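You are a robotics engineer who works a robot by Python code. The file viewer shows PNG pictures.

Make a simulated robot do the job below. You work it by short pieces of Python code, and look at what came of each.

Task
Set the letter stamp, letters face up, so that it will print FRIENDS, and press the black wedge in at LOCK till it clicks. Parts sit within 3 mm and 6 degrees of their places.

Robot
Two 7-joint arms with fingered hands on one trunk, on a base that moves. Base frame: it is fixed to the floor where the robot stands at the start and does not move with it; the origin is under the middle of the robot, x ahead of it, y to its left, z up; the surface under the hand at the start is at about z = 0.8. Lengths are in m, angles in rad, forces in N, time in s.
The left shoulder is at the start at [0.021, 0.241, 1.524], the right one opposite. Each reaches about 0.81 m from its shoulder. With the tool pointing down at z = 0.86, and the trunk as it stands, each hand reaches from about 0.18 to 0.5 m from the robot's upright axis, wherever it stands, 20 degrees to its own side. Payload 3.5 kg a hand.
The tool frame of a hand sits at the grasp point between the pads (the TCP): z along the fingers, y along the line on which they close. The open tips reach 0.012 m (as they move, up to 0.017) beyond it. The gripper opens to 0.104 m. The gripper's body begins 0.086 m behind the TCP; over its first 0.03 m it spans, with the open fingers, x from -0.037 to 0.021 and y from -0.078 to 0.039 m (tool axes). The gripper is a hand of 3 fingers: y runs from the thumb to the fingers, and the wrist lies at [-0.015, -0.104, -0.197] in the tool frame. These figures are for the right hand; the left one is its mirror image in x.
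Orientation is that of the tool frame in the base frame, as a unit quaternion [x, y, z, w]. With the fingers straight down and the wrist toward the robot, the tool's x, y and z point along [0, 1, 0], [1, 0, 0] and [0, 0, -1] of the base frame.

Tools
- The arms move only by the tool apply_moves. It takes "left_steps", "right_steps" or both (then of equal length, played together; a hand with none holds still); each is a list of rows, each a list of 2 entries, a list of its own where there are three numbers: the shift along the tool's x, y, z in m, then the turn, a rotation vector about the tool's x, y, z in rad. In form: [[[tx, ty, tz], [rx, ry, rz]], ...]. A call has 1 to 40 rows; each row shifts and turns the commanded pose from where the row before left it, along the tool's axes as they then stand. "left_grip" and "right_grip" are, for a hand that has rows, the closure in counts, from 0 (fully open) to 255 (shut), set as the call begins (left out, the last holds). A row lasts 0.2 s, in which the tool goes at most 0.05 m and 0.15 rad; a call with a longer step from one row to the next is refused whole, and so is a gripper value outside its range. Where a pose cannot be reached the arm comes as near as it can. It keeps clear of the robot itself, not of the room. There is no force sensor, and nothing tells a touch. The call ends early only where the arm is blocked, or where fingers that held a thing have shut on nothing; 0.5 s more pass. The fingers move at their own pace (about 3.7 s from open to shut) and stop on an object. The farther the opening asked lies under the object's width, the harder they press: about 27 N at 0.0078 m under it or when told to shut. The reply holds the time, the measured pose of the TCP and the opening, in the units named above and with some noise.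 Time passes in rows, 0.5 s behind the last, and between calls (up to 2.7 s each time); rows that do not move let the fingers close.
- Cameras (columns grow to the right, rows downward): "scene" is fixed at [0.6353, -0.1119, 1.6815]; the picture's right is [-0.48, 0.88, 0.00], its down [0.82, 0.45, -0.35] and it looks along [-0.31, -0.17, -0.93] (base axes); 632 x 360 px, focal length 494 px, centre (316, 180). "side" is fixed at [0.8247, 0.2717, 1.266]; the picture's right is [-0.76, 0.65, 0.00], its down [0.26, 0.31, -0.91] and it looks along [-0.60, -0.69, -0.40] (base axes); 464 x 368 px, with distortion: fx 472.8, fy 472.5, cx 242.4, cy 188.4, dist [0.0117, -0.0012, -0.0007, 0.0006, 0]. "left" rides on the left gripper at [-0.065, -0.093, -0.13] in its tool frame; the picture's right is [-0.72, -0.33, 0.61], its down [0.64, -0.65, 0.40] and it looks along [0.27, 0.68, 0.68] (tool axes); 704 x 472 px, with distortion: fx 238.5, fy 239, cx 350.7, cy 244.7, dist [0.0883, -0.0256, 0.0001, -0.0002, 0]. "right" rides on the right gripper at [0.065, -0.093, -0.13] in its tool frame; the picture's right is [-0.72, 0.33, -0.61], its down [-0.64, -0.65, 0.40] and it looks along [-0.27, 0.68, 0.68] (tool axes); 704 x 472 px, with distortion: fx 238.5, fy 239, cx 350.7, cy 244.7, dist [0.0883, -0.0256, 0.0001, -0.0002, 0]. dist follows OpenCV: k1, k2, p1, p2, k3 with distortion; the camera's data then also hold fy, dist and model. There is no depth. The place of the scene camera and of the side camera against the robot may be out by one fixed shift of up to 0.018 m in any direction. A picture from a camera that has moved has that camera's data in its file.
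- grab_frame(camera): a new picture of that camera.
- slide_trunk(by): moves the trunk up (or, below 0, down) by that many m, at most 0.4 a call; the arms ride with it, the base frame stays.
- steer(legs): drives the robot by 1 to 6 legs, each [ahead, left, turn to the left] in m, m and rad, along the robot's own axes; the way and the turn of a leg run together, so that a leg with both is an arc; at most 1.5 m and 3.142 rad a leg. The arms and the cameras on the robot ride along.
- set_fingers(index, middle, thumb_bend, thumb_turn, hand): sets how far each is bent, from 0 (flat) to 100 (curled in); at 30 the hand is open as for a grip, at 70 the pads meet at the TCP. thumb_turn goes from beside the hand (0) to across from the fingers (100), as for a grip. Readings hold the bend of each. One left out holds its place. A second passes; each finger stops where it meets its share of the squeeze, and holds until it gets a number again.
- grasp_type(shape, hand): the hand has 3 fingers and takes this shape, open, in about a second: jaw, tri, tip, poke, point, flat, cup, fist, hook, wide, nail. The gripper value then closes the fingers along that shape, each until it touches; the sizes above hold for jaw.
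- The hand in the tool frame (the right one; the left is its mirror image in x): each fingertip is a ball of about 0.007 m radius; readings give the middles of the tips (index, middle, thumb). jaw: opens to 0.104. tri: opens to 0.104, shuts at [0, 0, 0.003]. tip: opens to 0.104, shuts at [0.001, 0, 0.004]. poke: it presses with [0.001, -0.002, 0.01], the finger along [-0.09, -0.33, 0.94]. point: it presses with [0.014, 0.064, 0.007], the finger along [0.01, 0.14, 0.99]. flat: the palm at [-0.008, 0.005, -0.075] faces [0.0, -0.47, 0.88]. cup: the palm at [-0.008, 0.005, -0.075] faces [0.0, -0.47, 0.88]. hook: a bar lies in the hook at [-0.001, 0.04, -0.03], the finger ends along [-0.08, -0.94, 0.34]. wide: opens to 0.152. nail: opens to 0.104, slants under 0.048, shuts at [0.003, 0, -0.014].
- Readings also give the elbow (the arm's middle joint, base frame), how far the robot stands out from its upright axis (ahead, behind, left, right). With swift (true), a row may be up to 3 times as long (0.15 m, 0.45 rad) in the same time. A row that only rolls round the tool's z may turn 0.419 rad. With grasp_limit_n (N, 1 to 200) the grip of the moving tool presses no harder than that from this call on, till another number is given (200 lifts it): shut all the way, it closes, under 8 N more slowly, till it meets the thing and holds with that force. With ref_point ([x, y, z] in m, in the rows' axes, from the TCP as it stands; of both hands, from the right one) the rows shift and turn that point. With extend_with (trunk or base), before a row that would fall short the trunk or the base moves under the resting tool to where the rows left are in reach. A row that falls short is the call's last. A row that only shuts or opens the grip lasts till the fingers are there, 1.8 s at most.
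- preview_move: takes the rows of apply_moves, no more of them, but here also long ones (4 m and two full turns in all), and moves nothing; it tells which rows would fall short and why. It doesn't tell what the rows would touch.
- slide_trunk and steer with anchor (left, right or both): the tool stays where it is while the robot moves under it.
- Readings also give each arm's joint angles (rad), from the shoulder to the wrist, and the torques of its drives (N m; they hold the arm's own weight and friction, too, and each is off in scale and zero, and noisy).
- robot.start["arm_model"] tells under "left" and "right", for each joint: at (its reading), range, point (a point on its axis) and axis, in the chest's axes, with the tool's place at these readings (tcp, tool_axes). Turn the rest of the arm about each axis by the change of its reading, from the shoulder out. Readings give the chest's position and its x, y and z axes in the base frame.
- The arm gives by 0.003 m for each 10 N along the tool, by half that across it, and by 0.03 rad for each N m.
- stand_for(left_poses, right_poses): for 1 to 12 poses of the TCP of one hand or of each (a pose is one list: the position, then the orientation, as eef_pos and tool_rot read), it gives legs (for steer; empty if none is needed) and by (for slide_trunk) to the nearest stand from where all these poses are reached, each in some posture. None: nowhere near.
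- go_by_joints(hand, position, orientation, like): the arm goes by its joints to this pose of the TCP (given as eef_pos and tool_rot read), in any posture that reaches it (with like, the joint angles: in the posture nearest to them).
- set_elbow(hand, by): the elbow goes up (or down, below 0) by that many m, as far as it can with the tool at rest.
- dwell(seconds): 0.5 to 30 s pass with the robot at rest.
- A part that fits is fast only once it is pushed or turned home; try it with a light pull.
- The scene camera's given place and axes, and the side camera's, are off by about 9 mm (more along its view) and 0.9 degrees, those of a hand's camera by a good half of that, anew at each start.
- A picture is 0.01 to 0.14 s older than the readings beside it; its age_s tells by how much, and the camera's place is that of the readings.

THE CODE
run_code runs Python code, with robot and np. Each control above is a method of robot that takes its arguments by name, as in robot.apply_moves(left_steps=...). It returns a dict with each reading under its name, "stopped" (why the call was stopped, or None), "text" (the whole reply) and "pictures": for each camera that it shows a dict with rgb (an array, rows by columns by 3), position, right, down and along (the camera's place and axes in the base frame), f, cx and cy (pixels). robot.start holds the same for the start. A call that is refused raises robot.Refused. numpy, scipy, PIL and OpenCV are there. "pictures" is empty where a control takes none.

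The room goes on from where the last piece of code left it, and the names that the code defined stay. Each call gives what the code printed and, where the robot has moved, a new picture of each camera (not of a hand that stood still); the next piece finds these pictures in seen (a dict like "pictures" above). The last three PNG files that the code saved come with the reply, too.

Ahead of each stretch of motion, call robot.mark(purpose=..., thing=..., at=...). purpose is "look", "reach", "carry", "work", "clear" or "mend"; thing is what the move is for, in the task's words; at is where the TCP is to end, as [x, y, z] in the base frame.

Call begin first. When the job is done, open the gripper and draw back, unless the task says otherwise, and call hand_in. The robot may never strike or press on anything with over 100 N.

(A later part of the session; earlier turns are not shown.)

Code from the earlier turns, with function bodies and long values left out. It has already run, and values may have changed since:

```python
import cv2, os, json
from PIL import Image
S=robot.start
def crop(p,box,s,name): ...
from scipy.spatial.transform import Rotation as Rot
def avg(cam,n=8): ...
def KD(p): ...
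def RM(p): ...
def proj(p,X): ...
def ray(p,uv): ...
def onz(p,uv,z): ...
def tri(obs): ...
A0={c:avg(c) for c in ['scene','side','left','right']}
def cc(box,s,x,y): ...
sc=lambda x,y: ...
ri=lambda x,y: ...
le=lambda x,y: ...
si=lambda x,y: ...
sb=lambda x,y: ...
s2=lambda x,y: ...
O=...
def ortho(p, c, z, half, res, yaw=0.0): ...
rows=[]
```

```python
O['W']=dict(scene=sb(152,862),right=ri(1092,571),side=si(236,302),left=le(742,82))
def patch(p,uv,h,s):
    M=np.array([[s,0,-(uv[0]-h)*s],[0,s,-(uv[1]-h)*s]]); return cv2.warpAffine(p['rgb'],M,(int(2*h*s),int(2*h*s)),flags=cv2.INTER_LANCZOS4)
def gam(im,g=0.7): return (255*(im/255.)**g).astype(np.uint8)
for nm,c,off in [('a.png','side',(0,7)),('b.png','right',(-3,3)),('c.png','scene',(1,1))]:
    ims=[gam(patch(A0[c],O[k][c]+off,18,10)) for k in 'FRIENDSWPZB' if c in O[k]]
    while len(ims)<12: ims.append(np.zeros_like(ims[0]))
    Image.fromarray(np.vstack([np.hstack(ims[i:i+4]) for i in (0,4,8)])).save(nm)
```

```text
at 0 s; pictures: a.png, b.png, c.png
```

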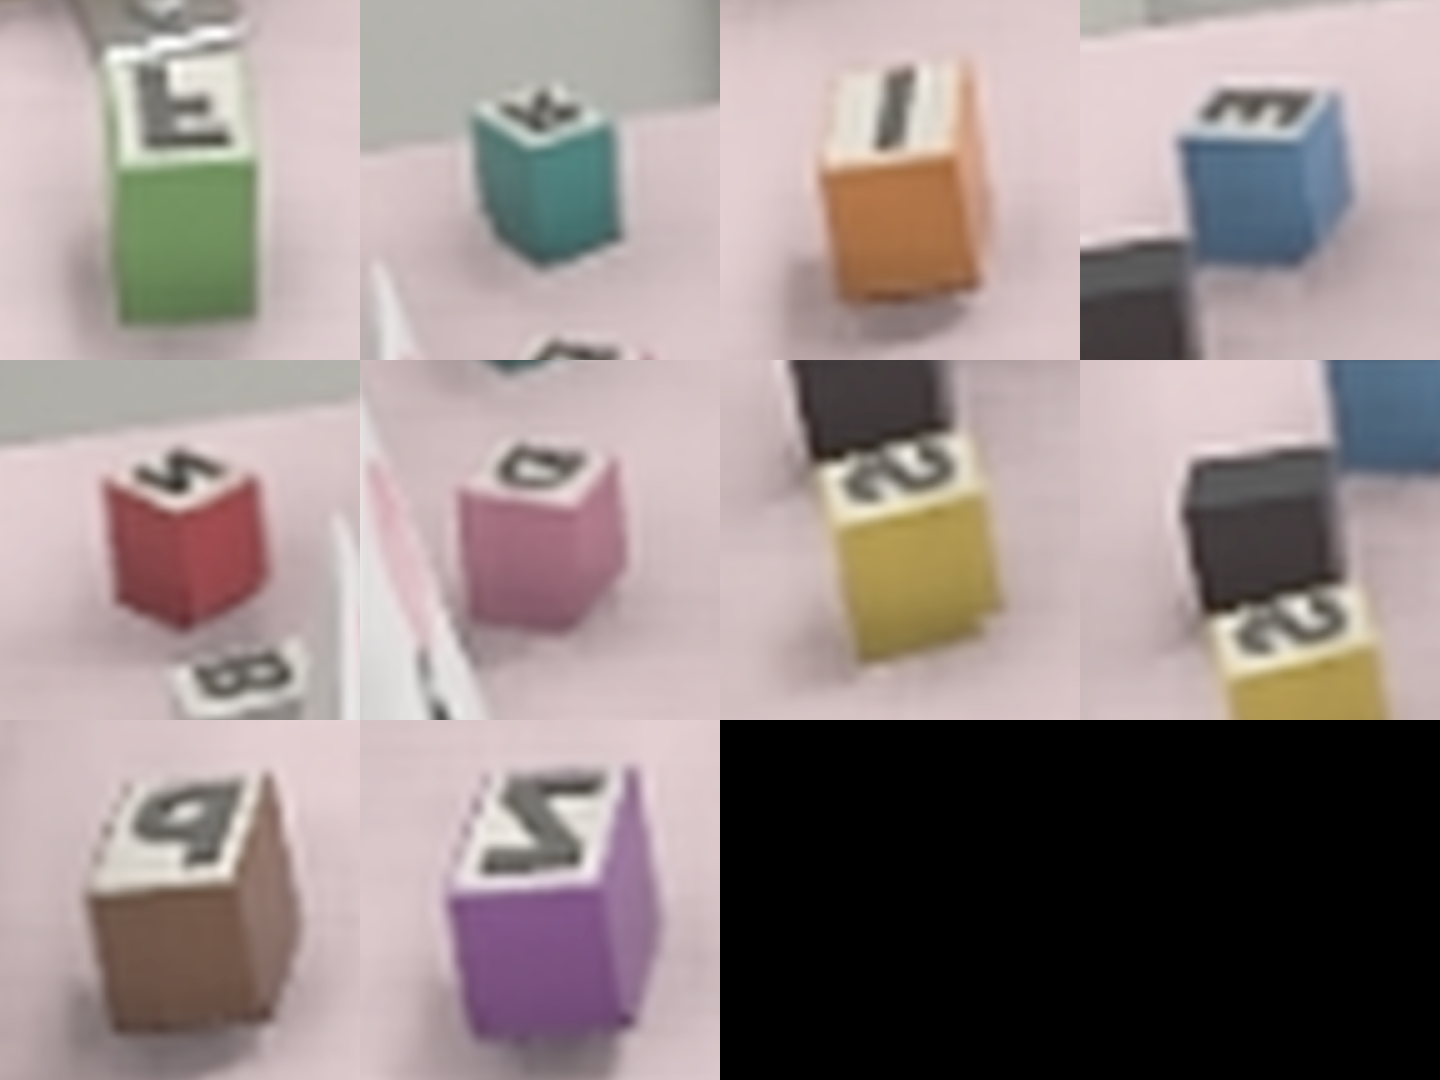

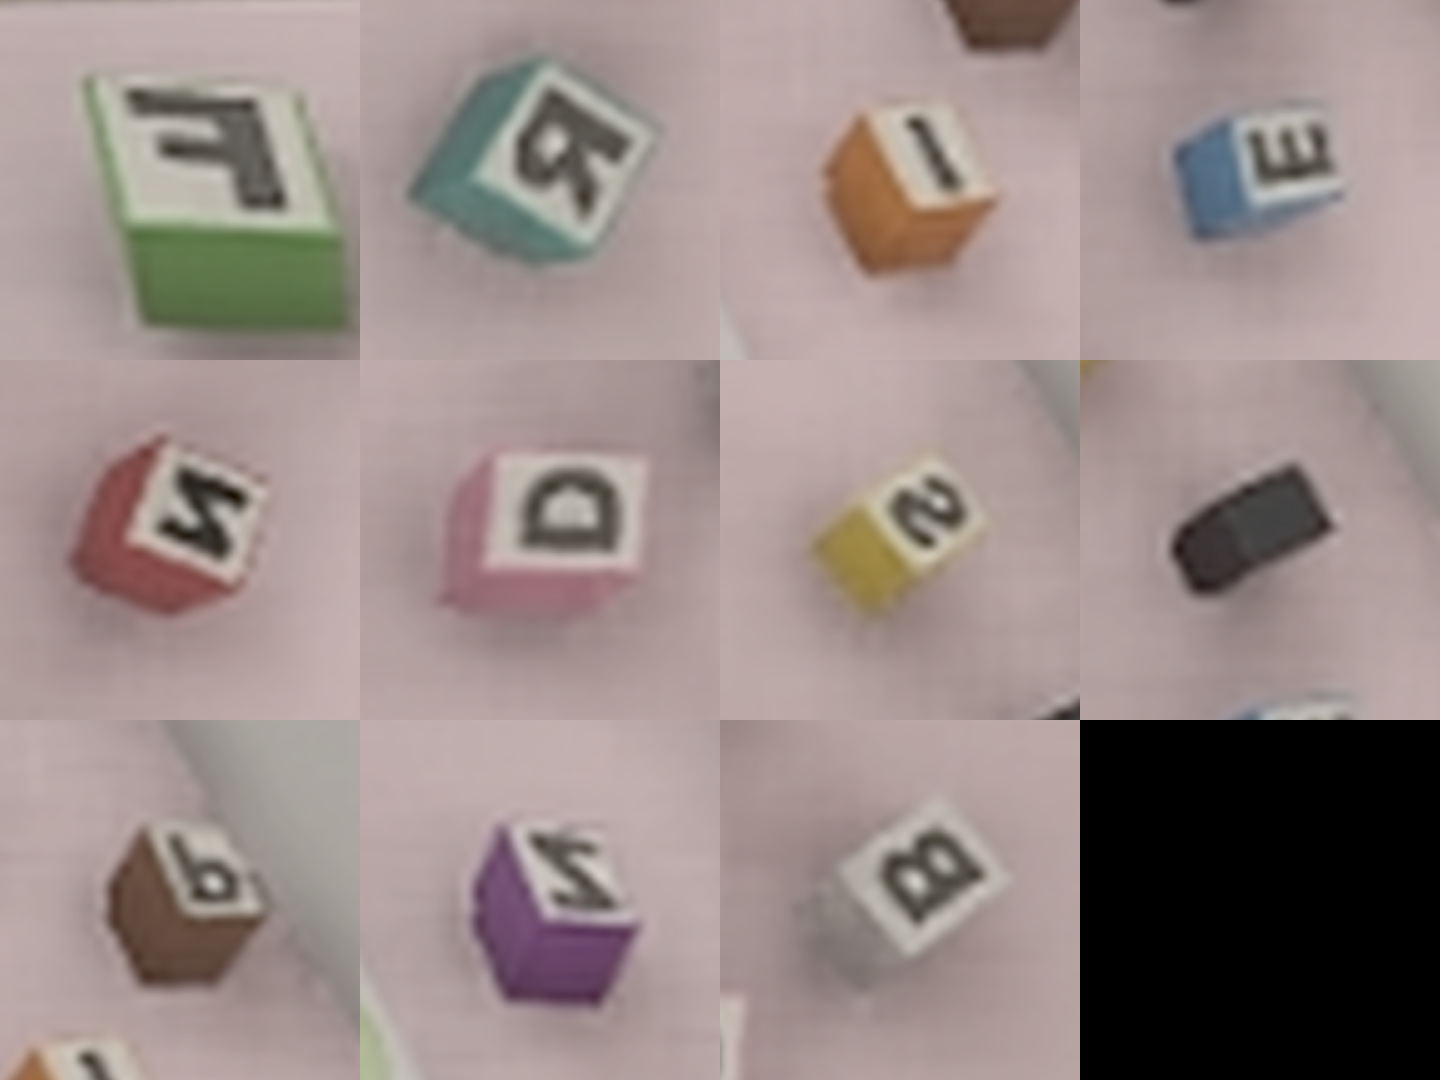

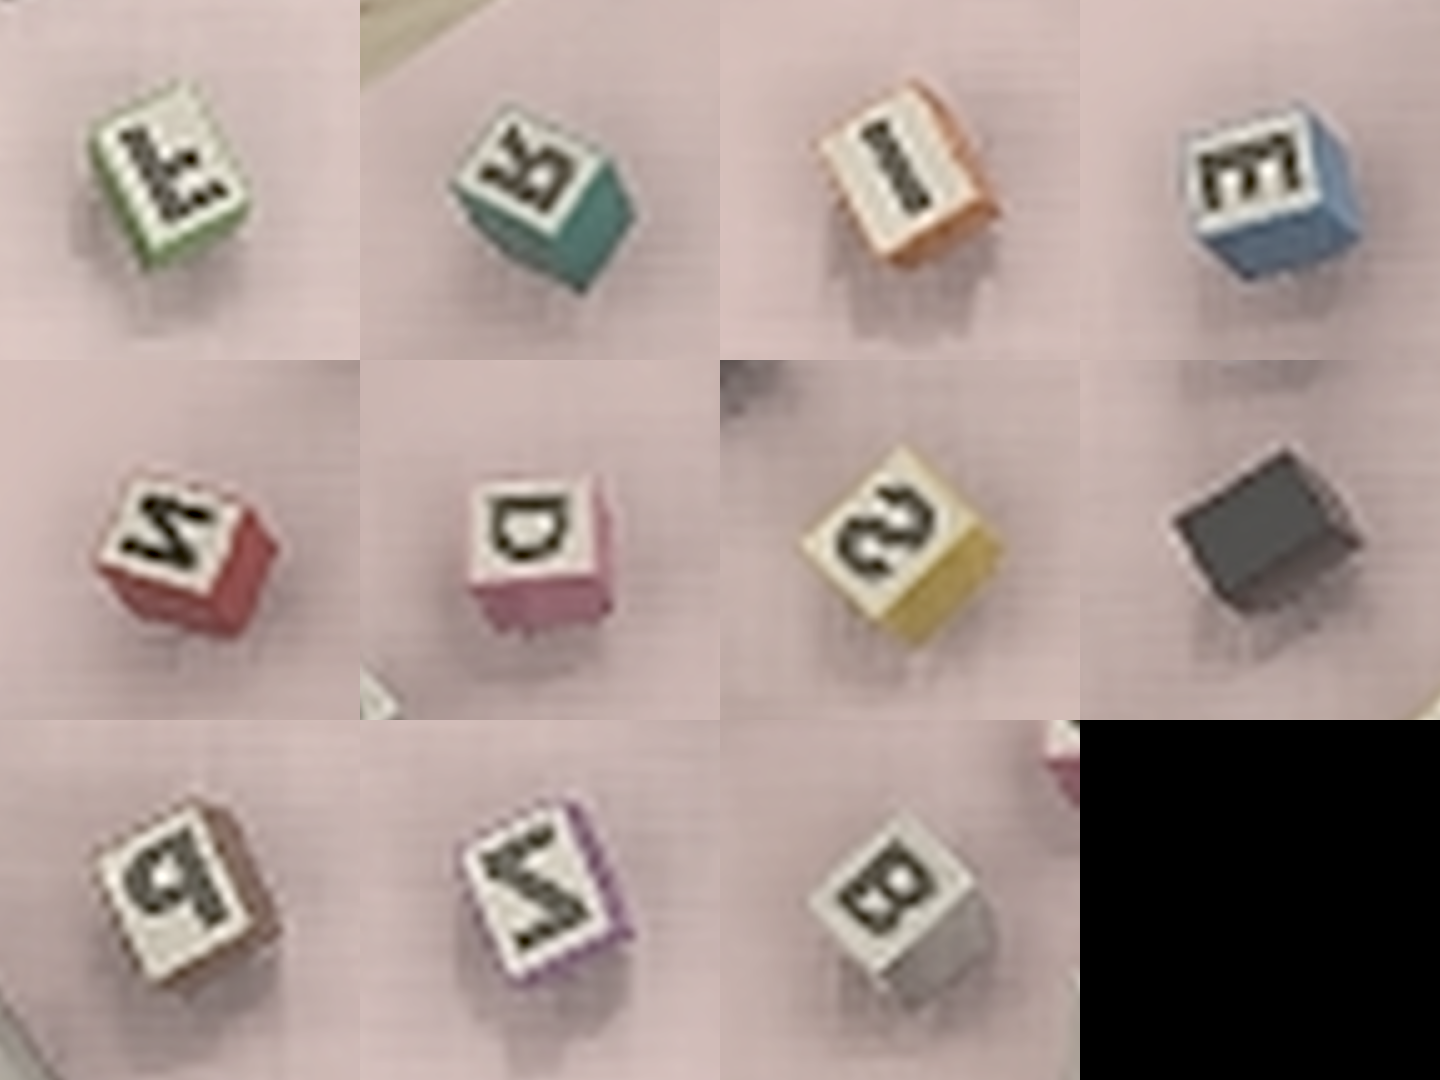

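```python
from scipy.optimize import least_squares
AM=S['arm_model']
def fk(h,q):
    m=AM[h]; R=np.eye(3); t=np.zeros(3); pts=[]
    for i in range(7):
        a=np.array(m['axis'][i]); a/=np.linalg.norm(a); p=np.array(m['point'][i]); pts.append(R@p+t)
        Ri=Rot.from_rotvec(a*(q[i]-m['at'][i])).as_matrix(); t=R@(p-Ri@p)+t; R=R@Ri
    return R@np.array(m['tcp'])+t, R@np.array(m['tool_axes']).T, np.array(pts)
R0=np.array([[0,1,0],[1,0,0],[0,0,-1.]]).T
def Ry(deg): return Rot.from_euler('z',deg,degrees=True).as_matrix()@R0
def ik(h,pos,R,q0,chest=(0.0015,0,1.525),head=0):
    C=Rot.from_euler('z',head,degrees=True).as_matrix(); p=C.T@(np.array(pos)-chest); Rt=C.T@R
    rg=np.array(AM[h]['range']); q0=np.clip(q0,rg[:,0]+.051,rg[:,1]-.051)
    def f(q):
        a,b,_=fk(h,q); return np.r_[(a-p)*10,Rot.from_matrix(b@Rt.T).as_rotvec(),0.003*(q-q0)]
    s=least_squares(f,q0,bounds=(rg[:,0]+.05,rg[:,1]-.05)); return s.x,np.linalg.norm(s.fun[:6])
G={'S':(0.599,-0.424,-10),'D':(0.44,-0.408,-55),'N1':(0.463,-0.5,-80),'N2':(0.463,-0.5,100),'E':(0.542,-0.514,-45),'I':(0.615,-0.326,-120),'R':(0.39,-0.5,90),'F':(0.474,-0.145,55),'W':(0.583,-0.48,-20),'T0':(0.425,-0.225,-23),'T7':(0.37,-0.355,-23)}
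for k,(x,y,a) in G.items():
    out=[]
    for h in ['right','left']:
        q,e=ik(h,(x,y,0.825),Ry(a),np.array(AM[h]['at'])); out.append((h,q.round(2),round(e,3)))
    pose=[x,y,0.825]+list(Rot.from_matrix(Ry(a)).as_quat())
    print(k,out[0],out[1][2]); print('    R:',robot.stand_for(right_poses=[pose])['text'].replace('\n',' '),'| L:',robot.stand_for(left_poses=[pose])['text'].replace('\n',' '))
for i in range(4):
    p=robot.grab_frame(camera='right')['pictures']['right']; print(p['position'],p['along'])
```

```text
S ('right', array([ 0.61,  0.23, -0.13,  0.2 , -1.18, -0.05,  1.45]), np.float64(1.217)) 3.3
    R: legs: [] by: -0.4 | L: legs: [[0.15, -0.225, 0.0], [0.0, 0.0, -0.262]] by: -0.4
D ('right', array([ 0.48,  0.21, -0.39,  0.2 , -0.7 , -0.35,  1.89]), np.float64(0.305)) 2.491
    R: legs: [] by: -0.2 | L: legs: [[0.075, -0.225, 0.0]] by: -0.3
N1 ('right', array([ 0.51,  0.31, -0.31,  0.2 , -0.52, -0.39,  2.  ]), np.float64(0.689)) 3.246
    R: legs: [] by: -0.3 | L: legs: [[0.075, -0.3, 0.0]] by: -0.4
N2 ('right', array([ 0.57,  0.44, -0.71,  0.2 ,  1.64, -0.53, -2.6 ]), np.float64(1.05)) 3.478
    R: legs: [[0.075, -0.075, 0.0]] by: -0.4 | L: legs: [[0.0, -0.525, 0.0]] by: -0.5
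E ('right', array([ 0.58,  0.37, -0.75,  0.2 , -0.55, -0.22,  1.94]), np.float64(1.095)) 3.643
    R: legs: [] by: -0.4 | L: legs: [[0.15, -0.225, 0.0], [0.0, 0.0, -0.262]] by: -0.4
I ('right', array([ 0.67,  0.1 , -0.38,  0.2 , -0.22, -0.53,  2.44]), np.float64(1.414)) 2.876
    R: legs: [[0.075, 0.0, 0.0]] by: -0.5 | L: legs: [[0.15, -0.225, 0.0], [0.0, 0.0, -0.262]] by: -0.4
R ('right', array([ 0.49,  0.49, -0.74,  0.2 ,  1.82, -0.61, -2.56]), np.float64(0.756)) 3.247
    R: legs: [] by: -0.5 | L: legs: [[0.0, -0.45, 0.0]] by: -0.5
F ('right', array([ 0.53, -0.03, -0.27,  0.2 ,  1.36, -0.28, -1.89]), np.float64(0.462)) 1.33
    R: legs: [] by: -0.3 | L: legs: [[0.075, -0.075, 0.0]] by: -0.4
W ('right', array([ 0.61,  0.22,  0.63,  0.2 , -1.08, -0.01,  0.73]), np.float64(1.243)) 3.592
    R: legs: [] by: -0.4 | L: legs: [[0.15, -0.225, 0.0], [0.0, 0.0, -0.262]] by: -0.4
T0 ('right', array([ 0.47, -0.  , -0.76,  0.2 , -0.82, -0.36,  1.89]), np.float64(0.046)) 1.305
    R: legs: [] by: -0.2 | L: legs: [] by: -0.5
T7 ('right', array([ 0.15,  0.04,  0.37,  0.67, -0.17, -0.18,  0.18]), np.float64(0.0)) 1.91
    R: legs: [] by: -0.2 | L: legs: [[0.075, -0.15, 0.0]] by: -0.3
[ 0.2811 -0.373   1.2387] [ 0.6833 -0.2675 -0.6794]
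[ 0.2811 -0.373   1.2387] [ 0.6833 -0.2675 -0.6794]
[ 0.2811 -0.373   1.2387] [ 0.6833 -0.2675 -0.6794]
[ 0.2811 -0.373   1.2387] [ 0.6833 -0.2675 -0.6794]
at 0 s; pictures: scene, side
```

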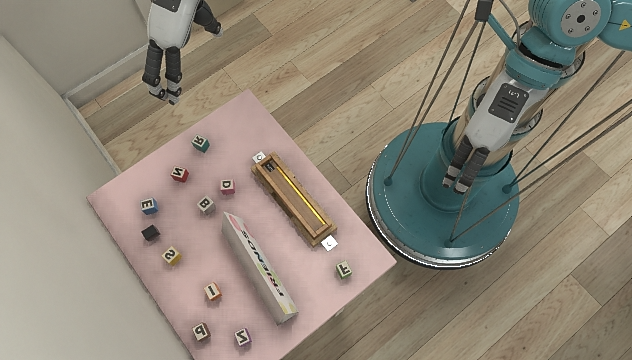

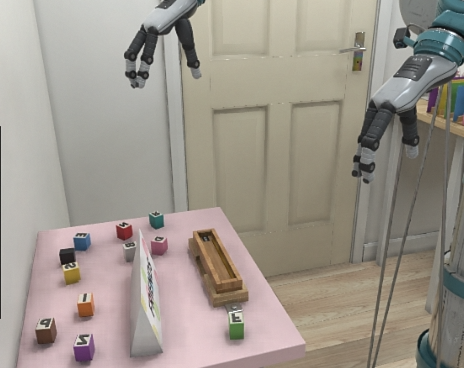

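```python
crop(A0['scene'],(40,70,150,220),8,'a.png')
nrm=np.array([0.92,-0.392])
for uv in [(80,111),(119,171)]:
    X=onz(A0['scene'],uv,0)[0]; print('wall foot',X,X[:2]@nrm)
for uv in [(330,298),(413,273)]:
    X=onz(A0['left'],uv,0)[0]; print('wall foot L',X,X[:2]@nrm)
print('card',tri([(A0['scene'],sc(576,526)),(A0['side'],si(598,191)),(A0['right'],ri(845,487)),(A0['left'],le(627,231))]))
print('card',tri([(A0['scene'],sc(822,937)),(A0['side'],si(607,563)),(A0['right'],ri(622,53)),(A0['left'],le(74,546))]))
for uv in [(514,322),(655,302)]: print('leg',onz(A0['left'],uv,0))
def margin(q):
    rg=np.array(AM['right']['range']); return min(np.min(q-rg[:,0]),np.min(rg[:,1]-q))
qn=np.array([0.3,0.5,0,1.2,0,-0.8,0])
for st in [(0.13,-0.03,0,1.25),(0.10,-0.05,15,1.25),(0.06,-0.08,25,1.25),(0.08,-0.1,30,1.28),(0.05,-0.1,30,1.25)]:
    print(st)
    for k,(x,y,a) in G.items():
        q=qn.copy()
        for aa in np.linspace(-23,a,4): q,e=ik('right',(x,y,0.828),Ry(aa),q,(st[0],st[1],st[3]),st[2])
        print('   ',k,q.round(2),round(e,3),round(margin(q),2))
```

```text
wall foot [ 2.65877500e-01 -1.35093347e+00 -2.22044605e-16] 0.7741732184978025
wall foot [ 0.39390846 -1.06914133  0.        ] 0.7814991815614993
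wall foot L [1.11396934 0.65931001 0.        ] 0.7664022702261276
wall foot L [0.87602819 0.09283818 0.        ] 0.7695533704361286
card (array([ 0.4972766 , -0.36355947,  0.88778268]), [array([0.7, 1.9]), array([ 3.8, -0.1]), array([ 4.8, -0.1]), array([0.7, 0.3])])
card (array([ 0.59340704, -0.18884439,  0.8880748 ]), [array([0.7, 3.2]), array([ 4.6, -2.2]), array([4.5, 0.2]), array([1.7, 1. ])])
leg [[ 0.44288134 -0.12100331  0.        ]]
leg [[ 0.30331168 -0.46101262  0.        ]]
(0.13, -0.03, 0, 1.25)
    S [ 0.15  0.37  0.13  1.64  0.31 -1.19  0.08] 0.0 0.77
    D [-0.23 -0.08  0.28  2.18 -0.4  -1.42  0.62] 0.0 0.32
    N1 [ 0.03  0.02  0.42  1.91 -0.51 -1.55  0.88] 0.0 0.42
    N2 [ 0.32  0.78  0.04  1.07  1.28 -1.86 -2.04] 0.0 0.14
    E [ 0.07  0.3   0.33  1.72 -0.04 -1.31  0.5 ] 0.0 0.7
    I [ 0.76 -0.18  0.22  0.83 -0.87 -1.85  1.97] 0.0 0.16
    R [-0.16  0.85  0.29  1.43  1.48 -1.72 -1.83] 0.0 0.29
    F [ 0.04  0.38 -0.41  2.02  0.64 -1.28 -0.41] 0.0 0.49
    W [ 0.12  0.41  0.22  1.62  0.28 -1.19  0.17] 0.0 0.81
    T0 [-0.43 -0.12 -0.22  2.29 -0.51 -1.3   0.48] 0.0 0.22
    T7 [-0.64  0.04  0.23  2.42 -0.01 -1.17  0.29] 0.0 0.1
(0.1, -0.05, 15, 1.25)
    S [-0.07  0.39  0.42  1.78  0.32 -1.21  0.13] 0.0 0.74
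    D [-0.29 -0.21  0.54  2.27 -0.4  -1.39  0.61] 0.0 0.2
    N1 [-0.05 -0.05  0.72  2.02 -0.51 -1.54  0.84] 0.0 0.35
    N2 [-0.18  0.85  0.44  1.25  1.43 -1.79 -1.96] 0.0 0.22
    E [-0.1   0.24  0.65  1.85 -0.03 -1.33  0.48] 0.0 0.64
    I [ 0.65 -0.07  0.43  1.09 -0.92 -1.91  1.88] 0.0 0.09
    R [-0.62  0.77  0.68  1.55  1.57 -1.62 -1.82] 0.0 0.38
    F [-0.13  0.47 -0.23  2.12  0.61 -1.21 -0.27] 0.0 0.39
    W [-0.11  0.39  0.54  1.76  0.29 -1.21  0.2 ] 0.0 0.76
    T0 [-0.51 -0.22 -0.05  2.35 -0.55 -1.28  0.54] 0.0 0.16
    T7 [-0.76 -0.17  0.42  2.46 -0.01 -1.08  0.3 ] 0.018 0.05
(0.06, -0.08, 25, 1.25)
    S [-0.13  0.36  0.58  1.79  0.29 -1.22  0.16] 0.0 0.72
    D [-0.26 -0.26  0.66  2.28 -0.44 -1.4   0.65] 0.0 0.15
    N1 [-0.05 -0.07  0.86  2.04 -0.53 -1.56  0.87] 0.0 0.34
    N2 [-0.38  0.81  0.66  1.3   1.47 -1.75 -1.92] 0.0 0.26
    E [-0.13  0.2   0.8   1.87 -0.06 -1.34  0.49] 0.0 0.6
    I [ 0.66  0.02  0.55  1.07 -0.92 -1.92  1.9 ] 0.0 0.09
    R [-0.76  0.67  0.83  1.59  1.59 -1.58 -1.78] 0.0 0.39
    F [-0.18  0.46 -0.09  2.11  0.58 -1.2  -0.22] 0.0 0.41
    W [-0.17  0.35  0.7   1.77  0.26 -1.22  0.22] 0.0 0.74
    T0 [-0.45 -0.28  0.06  2.33 -0.59 -1.3   0.59] 0.0 0.12
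    T7 [-0.88  0.09  0.29  2.46 -0.18 -1.13  0.82] 0.034 0.05
(0.08, -0.1, 30, 1.28)
    S [-0.28  0.26  0.65  1.85  0.27 -1.13  0.19] 0.0 0.66
    D [-0.39 -0.35  0.68  2.27 -0.44 -1.27  0.76] 0.0 0.05
    N1 [-0.12 -0.2   0.97  2.07 -0.52 -1.43  0.9 ] 0.0 0.2
    N2 [-0.62  0.72  0.73  1.38  1.54 -1.61 -1.94] 0.0 0.4
    E [-0.24  0.08  0.9   1.91 -0.06 -1.24  0.51] 0.0 0.48
    I [ 0.55 -0.04  0.68  1.21 -0.98 -1.88  1.89] 0.0 0.13
    R [-0.94  0.58  0.81  1.63  1.66 -1.41 -1.85] 0.0 0.21
    F [-0.3   0.56 -0.18  2.12  0.47 -1.02 -0.01] 0.0 0.4
    W [-0.31  0.24  0.78  1.83  0.25 -1.13  0.24] 0.0 0.64
    T0 [-0.57 -0.35  0.06  2.29 -0.67 -1.16  0.72] 0.0 0.05
    T7 [-0.88 -0.35  0.42  2.41 -0.18 -0.9   0.5 ] 0.0 0.05
(0.05, -0.1, 30, 1.25)
    S [-0.18  0.32  0.66  1.83  0.27 -1.23  0.17] 0.0 0.68
    D [-0.26 -0.3   0.72  2.3  -0.46 -1.4   0.67] 0.0 0.1
    N1 [-0.06 -0.1   0.93  2.07 -0.54 -1.56  0.88] 0.0 0.3
    N2 [-0.51  0.76  0.77  1.36  1.5  -1.72 -1.89] 0.0 0.29
    E [-0.16  0.16  0.88  1.91 -0.07 -1.35  0.5 ] 0.0 0.56
    I [ 0.64  0.04  0.62  1.12 -0.94 -1.93  1.9 ] 0.0 0.07
    R [-0.85  0.6   0.9   1.64  1.61 -1.54 -1.76] 0.0 0.3
    F [-0.22  0.46 -0.04  2.12  0.55 -1.19 -0.16] 0.0 0.39
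    W [-0.21  0.31  0.79  1.82  0.24 -1.23  0.23] 0.0 0.69
    T0 [-0.45 -0.32  0.09  2.34 -0.63 -1.31  0.63] 0.0 0.08
    T7 [-0.34  1.38 -0.98  2.46 -0.23 -1.55  2.39] 0.071 0.05
at 0 s; pictures: a.png
```

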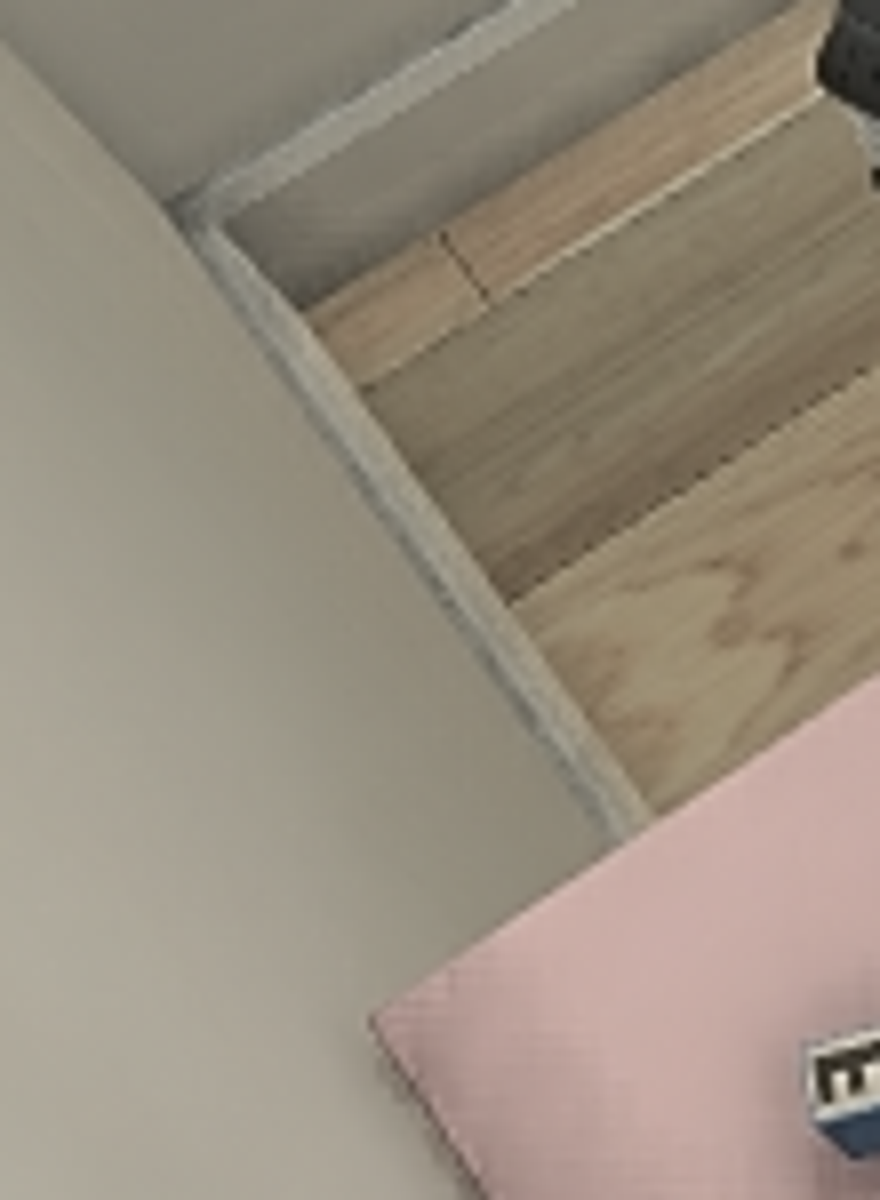

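```python
LOG=[]
def pose(r): return np.array(r['right_eef_pos']),Rot.from_quat(r['right_tool_rot']).as_matrix()
def snap(r,tag,cams=('right',),n=6):
    d={c:avg(c,n) for c in cams}; d['r']=r; d['tag']=tag; LOG.append(d); return d
LOG.append(dict(A0,r=S,tag='start'))
robot.mark(purpose='reach',thing='letter S',at=[0.375,-0.439,0.88])
r=robot.slide_trunk(by=-0.22)
print(r['text']); print(r['right_eef_pos'],r['right_tool_rot'])
d=snap(r,'low',('right','left','scene','side'))
print(d['right']['position'],d['right']['along'])
```

```text
clock: 3.2
left_eef_pos: [0.2789, -0.0528, 0.8188]
left_tool_rot: [0.707, 0.707, 0.001, -0.001]
left_width: 0.1039
left_shape: jaw
left_bend: [30.0, 30.0, 30.0, 97.0]
left_fingertips: [[-0.0062, 0.0577, 0.0026], [0.0111, 0.0594, 0.0038], [-0.0002, -0.059, 0.0015]]
left_joint angles: [0.145, 0.037, -1.215, 1.726, -0.513, -1.491, 1.204]
left_joint torques: [3.11, -3.9, 1.07, 5.56, -0.34, 0.31, 0.06]
left_elbow: [0.0748, 0.2264, 1.0023]
right_eef_pos: [0.3759, -0.4394, 0.8893]
right_tool_rot: [0.707, 0.707, -0.001, 0.0]
right_width: 0.1039
right_shape: jaw
right_bend: [30.0, 30.0, 30.0, 97.0]
right_fingertips: [[0.0055, 0.058, 0.0028], [-0.0108, 0.0588, 0.0037], [-0.0005, -0.0588, 0.002]]
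right_joint angles: [-0.367, 0.967, 0.122, 1.92, 0.747, -0.82, 0.298]
right_joint torques: [3.75, 7.28, 4.52, 2.56, -0.02, 0.62, 0.02]
right_elbow: [-0.0026, -0.491, 1.1406]
trunk travel left (down, up): [-0.399, 0.356]
robot x, y, heading: [-0.0011, -0.0012, 0.006]
stands out: [0.451, 0.24, 0.303, 0.562]
chest position: [0.0214, 0.0005, 1.3044]
chest axes: [[0.9981, 0.0, -0.062], [0.0, 1.0, 0.0], [0.062, 0.0, 0.9981]]
[0.3759, -0.4394, 0.8893] [0.707, 0.707, -0.001, 0.0]
[ 0.2813 -0.3731  1.0192] [ 0.6838 -0.2694 -0.6781]
at 3 s; pictures: scene, right, left, side
```

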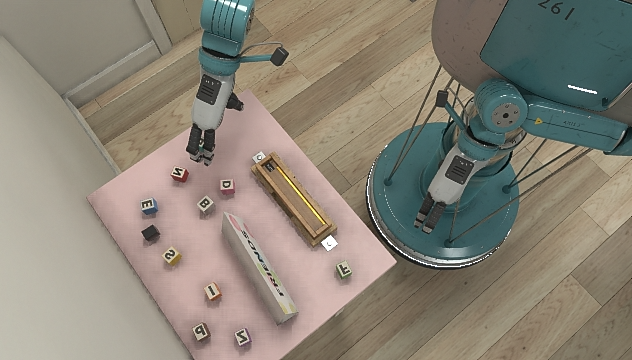

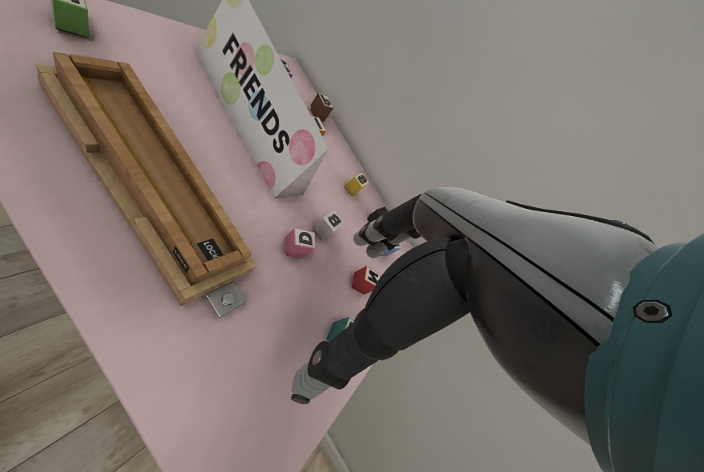

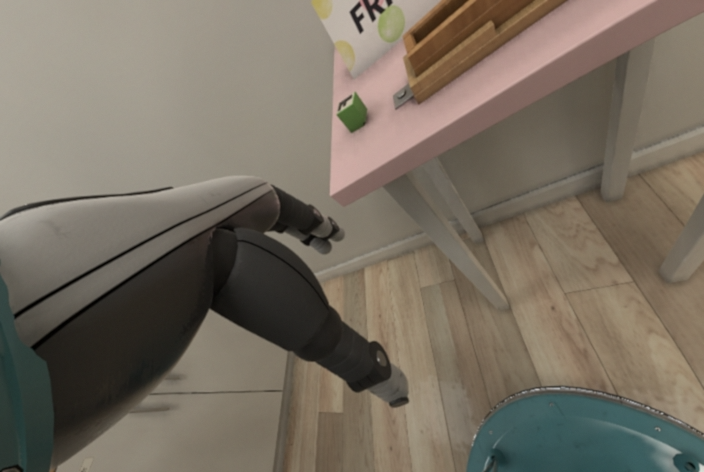

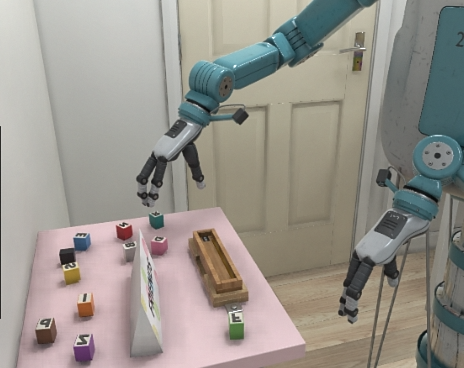

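```python
A1=LOG[-1]
crop(gam(A1['right']['rgb']),(30,20,170,150),8,'a.png')
crop(gam(A1['right']['rgb']),(140,200,280,330),8,'b.png')
crop(gam(A1['right']['rgb']),(270,160,410,305),8,'c.png')
for d in LOG:
    p,R=pose(d['r']); c=d['right']; print(R.T@(c['position']-p), (RM(c)@R).round(4))
print(seen['right']['position'],seen['right']['along'])
```

```text
[ 0.06541573 -0.09398427 -0.13025985] [[-0.7193  0.3276 -0.6126]
 [-0.6416 -0.6515  0.4049]
 [-0.2665  0.6843  0.6788]]
[ 0.06611629 -0.09478371 -0.12985971] [[-0.7187  0.326  -0.6142]
 [-0.6414 -0.6518  0.4046]
 [-0.2685  0.6847  0.6775]]
[ 0.2813 -0.3731  1.0192] [ 0.6838 -0.2694 -0.6781]
at 3 s; pictures: a.png, b.png, c.png
```

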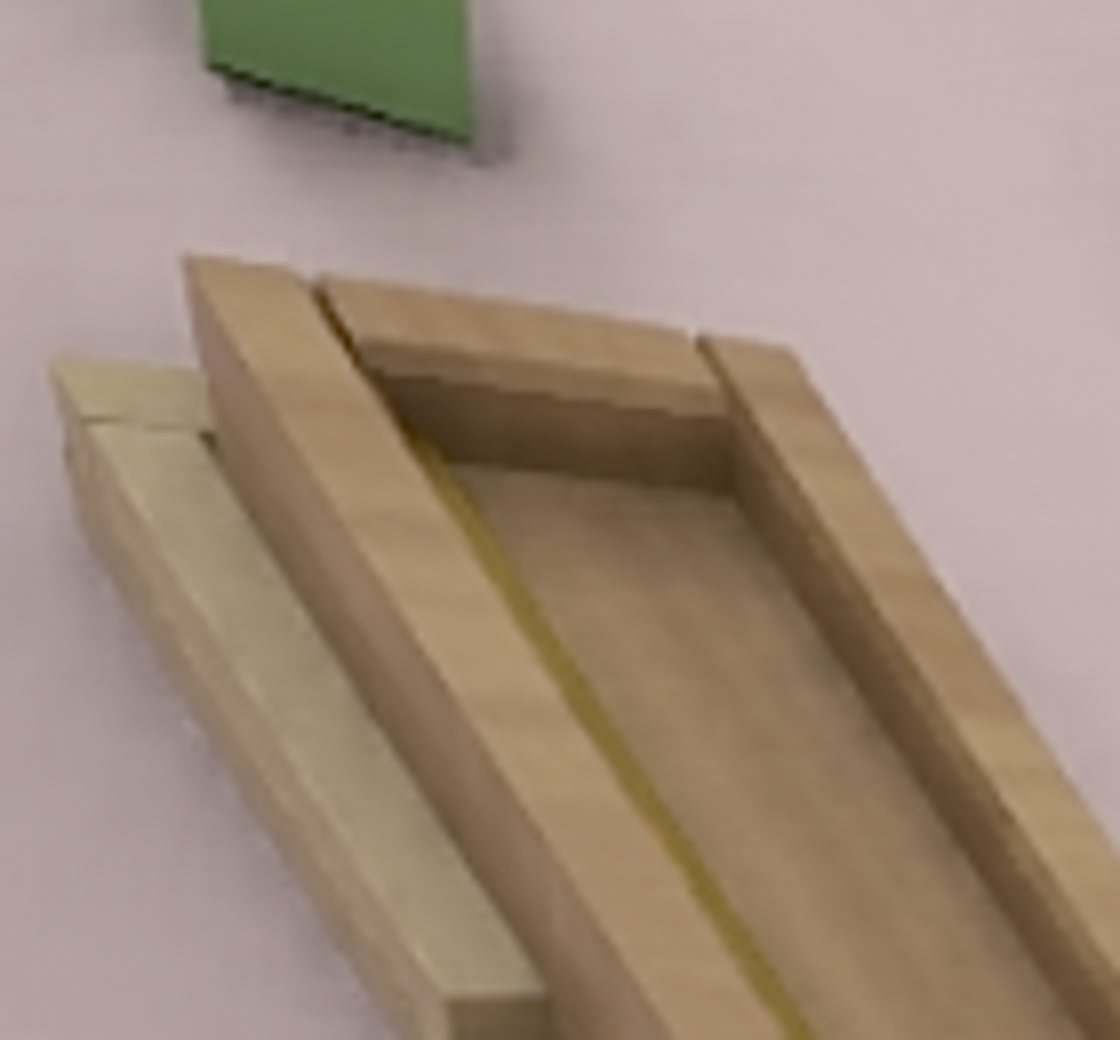

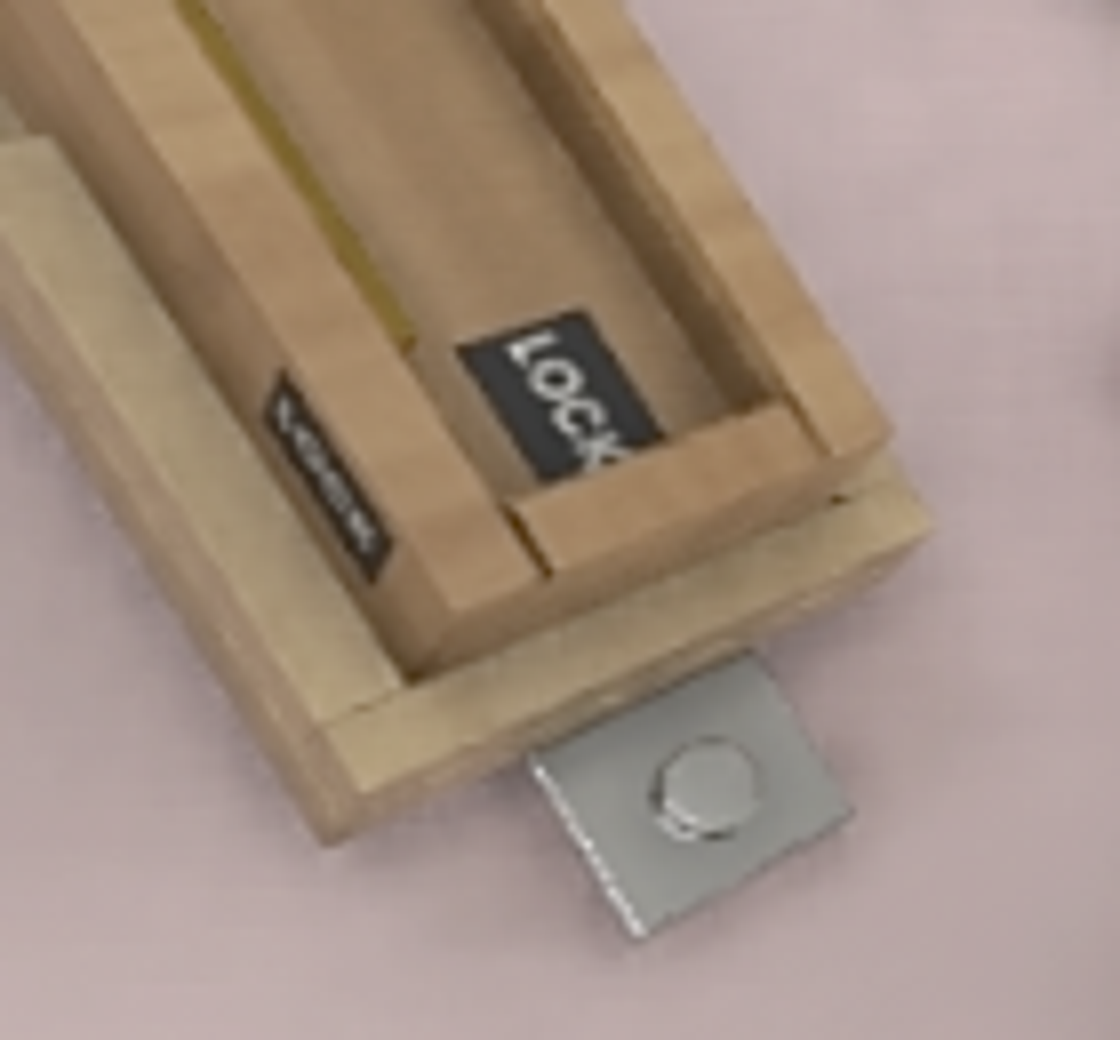

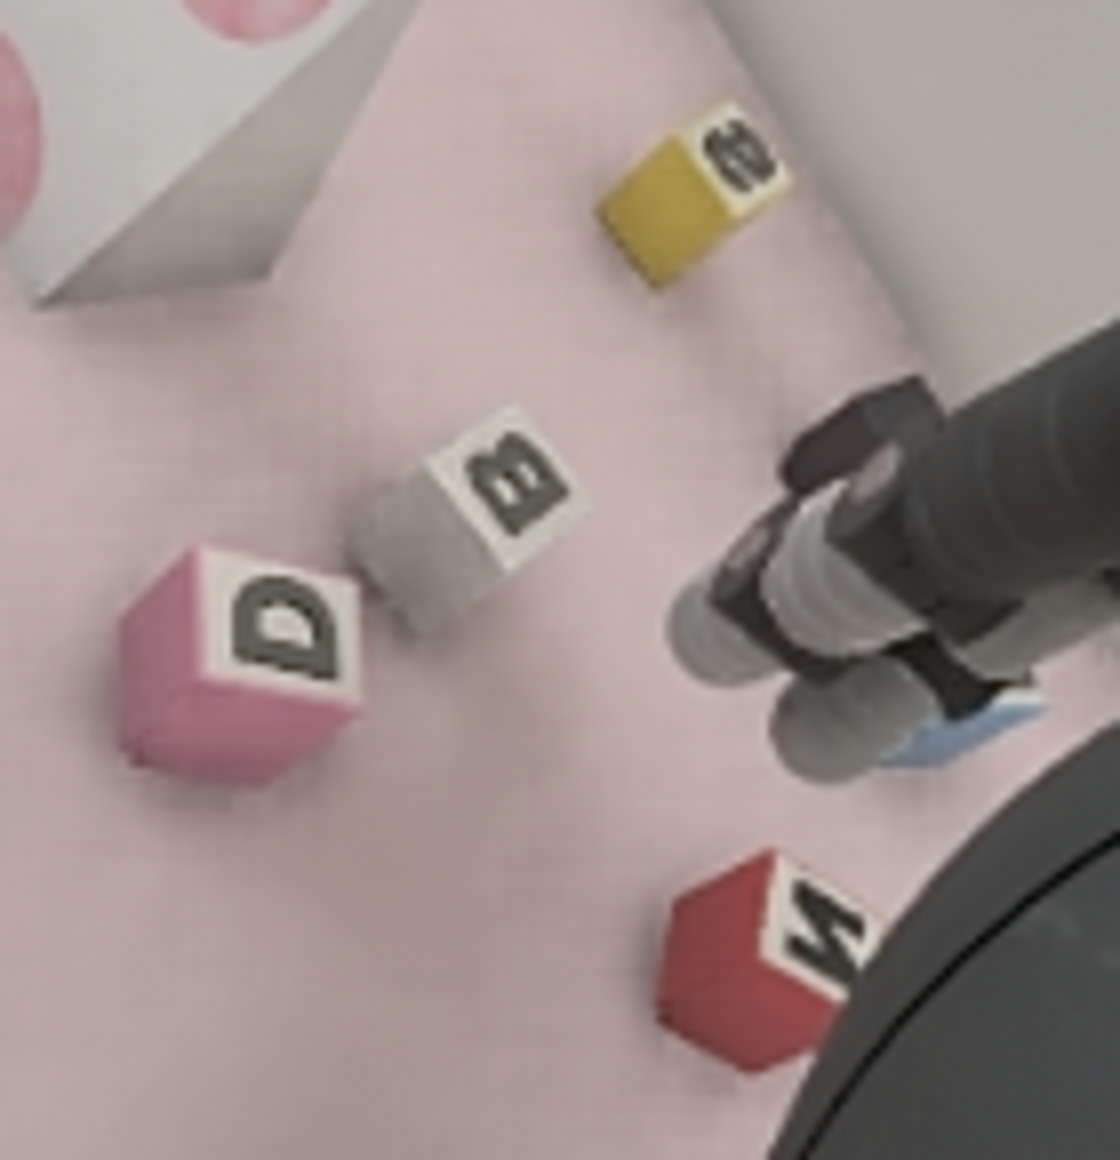

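```python
ra=lambda x,y:cc((30,20),8,x,y); rb=lambda x,y:cc((140,200),8,x,y); rc=lambda x,y:cc((270,160),8,x,y)
# nominal mount in tool frame
Mn=np.array([[-0.719,0.327,-0.613],[-0.6415,-0.6517,0.4047],[-0.2675,0.6845,0.678]]); u_,s_,v_=np.linalg.svd(Mn); Mn=u_@v_
Tn=np.array([0.0654,-0.0934,-0.130])
PR=dict(zt=0.80,bw=0.020,bl=0.024,bh=0.027,tx=0.398,ty=-0.288,ta=np.radians(-23),Lo=0.178,Wo=0.042,ztop=0.826,Li=0.162,Wi=0.026,zf=0.814,ch=0.001,cv=0.003,Lc=0.195,Wc=0.058,zc=0.812,ww=0.016,wl=0.024,wh=0.026)
yaw0=dict(F=55,R=90,I=-120,E=-47,N=-80,D=-53,S=-10,Z=-127,P=-122,B=-10,W=-20)
for k,a in yaw0.items():
    X=onz(A0['scene'],O[k]['scene'],0.828)[0]; PR[k+'x'],PR[k+'y'],PR[k+'a']=X[0],X[1],np.radians(a)
for c in ['scene','side','left','right']:
    for i in range(6): PR[c+str(i)]=0.
def cam(P,vi,c):
    p=LOG[vi][c]; q=dict(p); M=RM(p); e=np.array([P[c+str(i)] for i in range(6)])
    if c in('right','left'): e=e+np.array([P.get('v%d%s%d'%(vi,c,i),0.) for i in range(6)])
    M2=Rot.from_rotvec(e[3:]).as_matrix()@M
    q['position']=p['position']+M.T@e[:3]; q['right'],q['down'],q['along']=M2; return q
def fr(x,y,a):
    up=np.array([np.cos(a),np.sin(a),0]); rt=np.array([np.sin(a),-np.cos(a),0]); o=np.array([x,y,0.])
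    return lambda u,v,z:o+u*rt+v*up+np.array([0,0,z])
def TF(P): return fr(P['tx'],P['ty'],P['ta'])
PT=[] # (view,cam,fn,uv)
def top(k): return lambda P:np.array([P[k+'x'],P[k+'y'],P['zt']+P['bh']])
for k in 'FRIENDSZPB':
    for c,uv in O[k].items(): PT.append((0,c,top(k),uv))
for k,uv in dict(D=rc(283,628),B=rc(513,484),S=rc(738,158),N=rc(824,932)).items(): PT.append((1,'right',top(k),uv))
oc=lambda a,b:(lambda P:TF(P)(a*P['Lo']/2,b*P['Wo']/2,P['ztop']))
ccn=lambda a,b:(lambda P:TF(P)(a*P['Lc']/2,b*P['Wc']/2,P['zc']))
cb=lambda a,b:(lambda P:TF(P)(a*P['Lc']/2,b*P['Wc']/2,P['zt']))
PT+=[(1,'right',oc(-1,-1),ra(183,253)),(1,'right',oc(-1,1),ra(795,346)),(1,'right',oc(1,-1),rb(453,613)),(1,'right',oc(1,1),rb(894,433)),
(1,'right',ccn(-1,-1),ra(50,353)),(1,'right',ccn(1,-1),rb(361,796)),(1,'right',ccn(1,1),rb(937,526)),(1,'right',cb(1,-1),rb(326,849)),
(0,'right',oc(-1,-1),ri(177,374)),(0,'right',oc(-1,1),ri(350,346)),(0,'right',oc(1,-1),ri(477,852)),(0,'right',oc(1,1),ri(619,781)),
(0,'right',ccn(-1,-1),ri(135,385)),(0,'right',ccn(1,-1),ri(457,897)),(0,'right',ccn(1,1),ri(644,796)),
(0,'scene',oc(-1,1),s2(594,785)),(0,'scene',oc(-1,-1),s2(731,675)),(0,'scene',oc(1,1),s2(121,200)),(0,'scene',ccn(-1,1),s2(583,845)),(0,'scene',ccn(-1,-1),s2(776,696)),(0,'scene',ccn(1,1),s2(84,219)),(0,'scene',ccn(1,-1),s2(275,86)),
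(0,'side',oc(-1,1),si(981,471)),(0,'side',oc(-1,-1),si(1112,450)),(0,'side',oc(1,1),si(864,206)),(0,'side',oc(1,-1),si(972,192)),(0,'side',cb(-1,1),si(966,586)),(0,'side',cb(-1,-1),si(1141,553)),
(0,'left',oc(-1,1),le(354,718)),(0,'left',oc(1,1),le(1027,406)),(0,'left',oc(1,-1),le(1122,487)),(0,'left',ccn(1,-1),le(1168,542)),(0,'left',cb(-1,-1),le(391,866))]
def prior(k):
    if k[:-1] in('scene','side'): return 0.012 if int(k[-1])<3 else 0.012
    if k[:-1] in('left','right'): return 0.004 if int(k[-1])<3 else 0.007
    if k[0]=='v' and k[1].isdigit(): return 0.0004 if int(k[-1])<3 else 0.0012
def solve_pts(P,keys):
    def f(x):
        Q=dict(P); Q.update(zip(keys,x)); C={}
        res=[]
        for vi,c,fn,uv in PT:
            if (vi,c) not in C: C[vi,c]=cam(Q,vi,c)
            res+=list((proj(C[vi,c],fn(Q))[0]-uv)/0.4)
        res+=[Q[k]/prior(k) for k in keys if prior(k)]
        return np.array(res)
    s=least_squares(f,[P.get(k,0.) for k in keys],x_scale=0.001,loss='soft_l1'); Q=dict(P); Q.update(zip(keys,s.x))
    sd=np.sqrt(np.diag(np.linalg.pinv(s.jac.T@s.jac)))
    print('rms',np.sqrt(np.mean(s.fun**2))); return Q,dict(zip(keys,sd))
keys=[c+str(i) for c in ['scene','side','left','right','v0right','v1right'] for i in range(6)]+[k+a for k in 'FRIENDSZPB' for a in 'xy']+'zt bh tx ty ta Lo Wo ztop Lc Wc zc'.split()
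PR,sd=solve_pts(PR,keys)
print({k:(round(PR[k]*1000,1),round(sd[k]*1000,1)) for k in keys}.__repr__().replace('np.float64',''))
```

```text
rms 0.658575842906787
{'scene0': ((3.4), (6.9)), 'scene1': ((-3.3), (7.0)), 'scene2': ((-9.6), (4.5)), 'scene3': ((11.2), (7.2)), 'scene4': ((-2.5), (7.2)), 'scene5': ((-4.4), (4.8)), 'side0': ((4.7), (4.9)), 'side1': ((2.4), (4.0)), 'side2': ((2.2), (4.6)), 'side3': ((-1.6), (2.5)), 'side4': ((-0.3), (4.8)), 'side5': ((2.9), (3.3)), 'left0': ((1.7), (3.2)), 'left1': ((0.4), (3.0)), 'left2': ((3.2), (3.6)), 'left3': ((-0.2), (3.9)), 'left4': ((3.7), (5.1)), 'left5': ((-1.7), (4.0)), 'right0': ((1.7), (3.1)), 'right1': ((-0.5), (3.1)), 'right2': ((-1.9), (3.4)), 'right3': ((-3.6), (3.6)), 'right4': ((-7.4), (3.0)), 'right5': ((0.3), (3.4)), 'v0right0': ((0.2), (0.4)), 'v0right1': ((0.0), (0.4)), 'v0right2': ((0.1), (0.4)), 'v0right3': ((0.0), (1.1)), 'v0right4': ((-0.6), (1.2)), 'v0right5': ((0.3), (1.1)), 'v1right0': ((-0.2), (0.4)), 'v1right1': ((-0.0), (0.4)), 'v1right2': ((-0.2), (0.4)), 'v1right3': ((-0.1), (1.1)), 'v1right4': ((0.4), (1.2)), 'v1right5': ((-0.3), (1.1)), 'Fx': ((476.9), (3.3)), 'Fy': ((-139.1), (3.2)), 'Rx': ((391.4), (3.4)), 'Ry': ((-496.3), (3.3)), 'Ix': ((619.1), (3.5)), 'Iy': ((-321.4), (3.4)), 'Ex': ((543.7), (3.6)), 'Ey': ((-509.7), (3.5)), 'Nx': ((464.3), (3.5)), 'Ny': ((-495.8), (3.4)), 'Dx': ((441.6), (3.3)), 'Dy': ((-402.3), (3.2)), 'Sx': ((600.9), (3.6)), 'Sy': ((-420.4), (3.5)), 'Zx': ((659.3), (3.6)), 'Zy': ((-236.3), (3.5)), 'Px': ((685.4), (3.6)), 'Py': ((-302.7), (3.6)), 'Bx': ((491.7), (3.4)), 'By': ((-417.8), (3.3)), 'zt': ((800.7), (3.6)), 'bh': ((27.0), (0.7)), 'tx': ((401.7), (3.2)), 'ty': ((-284.4), (3.1)), 'ta': ((-407.2), (4.6)), 'Lo': ((176.8), (0.8)), 'Wo': ((40.9), (0.3)), 'ztop': ((836.3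), (3.5)), 'Lc': ((192.3), (0.9)), 'Wc': ((56.0), (0.4)), 'zc': ((818.3), (3.5))}
at 3 s; pictures: none, as the robot has not moved
```

```python
def show(p,center,h,s,lines=(),circles=(),g=0.7,pts=()):
    im=gam(patch(p,center,h,s),g).copy(); T=lambda uv:np.round(((np.array(uv)-center+h)*s)*16).astype(int)
    for l in lines:
        a,b=l[0],l[1]; uv=proj(p,np.linspace(a,b,8)); cv2.polylines(im,[T(uv).reshape(-1,1,2)],False,l[2] if len(l)>2 else (0,255,0),1,cv2.LINE_AA,4)
    for X,rr in circles:
        d=X-p['position']; D=np.linalg.norm(d); d/=D; e1=np.cross(d,[0,0,1.]); e1/=np.linalg.norm(e1); e2=np.cross(d,e1); t=np.linspace(0,2*np.pi,40)
        uv=proj(p,X+rr*(np.outer(np.cos(t),e1)+np.outer(np.sin(t),e2))); cv2.polylines(im,[T(uv).reshape(-1,1,2)],False,(255,255,0),1,cv2.LINE_AA,4)
    for uv in pts: cv2.circle(im,tuple(int(v) for v in T(uv)),24,(255,0,0),-1,cv2.LINE_AA,4)
    return im
def toolof(c):
    R=RM(c).T@Mn; return c['position']-R@Tn,R
c=cam(PR,1,'right'); p,R=toolof(A1['right']); tips=[p+R@np.array(t) for t in A1['r']['right_fingertips']]
ims=[show(c,proj(c,tips[i])[0],30,12,circles=[(t,0.007) for t in tips]) for i in (0,2)]
Image.fromarray(np.hstack(ims)).save('a.png')
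ims=[]
for cn in ['scene','side']:
    c=cam(PR,1,cn); ims.append(show(c,proj(c,p+[0,0,0.03])[0],55,7,circles=[(t,0.007) for t in tips]))
Image.fromarray(np.hstack(ims)).save('b.png')
```

```text
at 3 s; pictures: a.png, b.png
```

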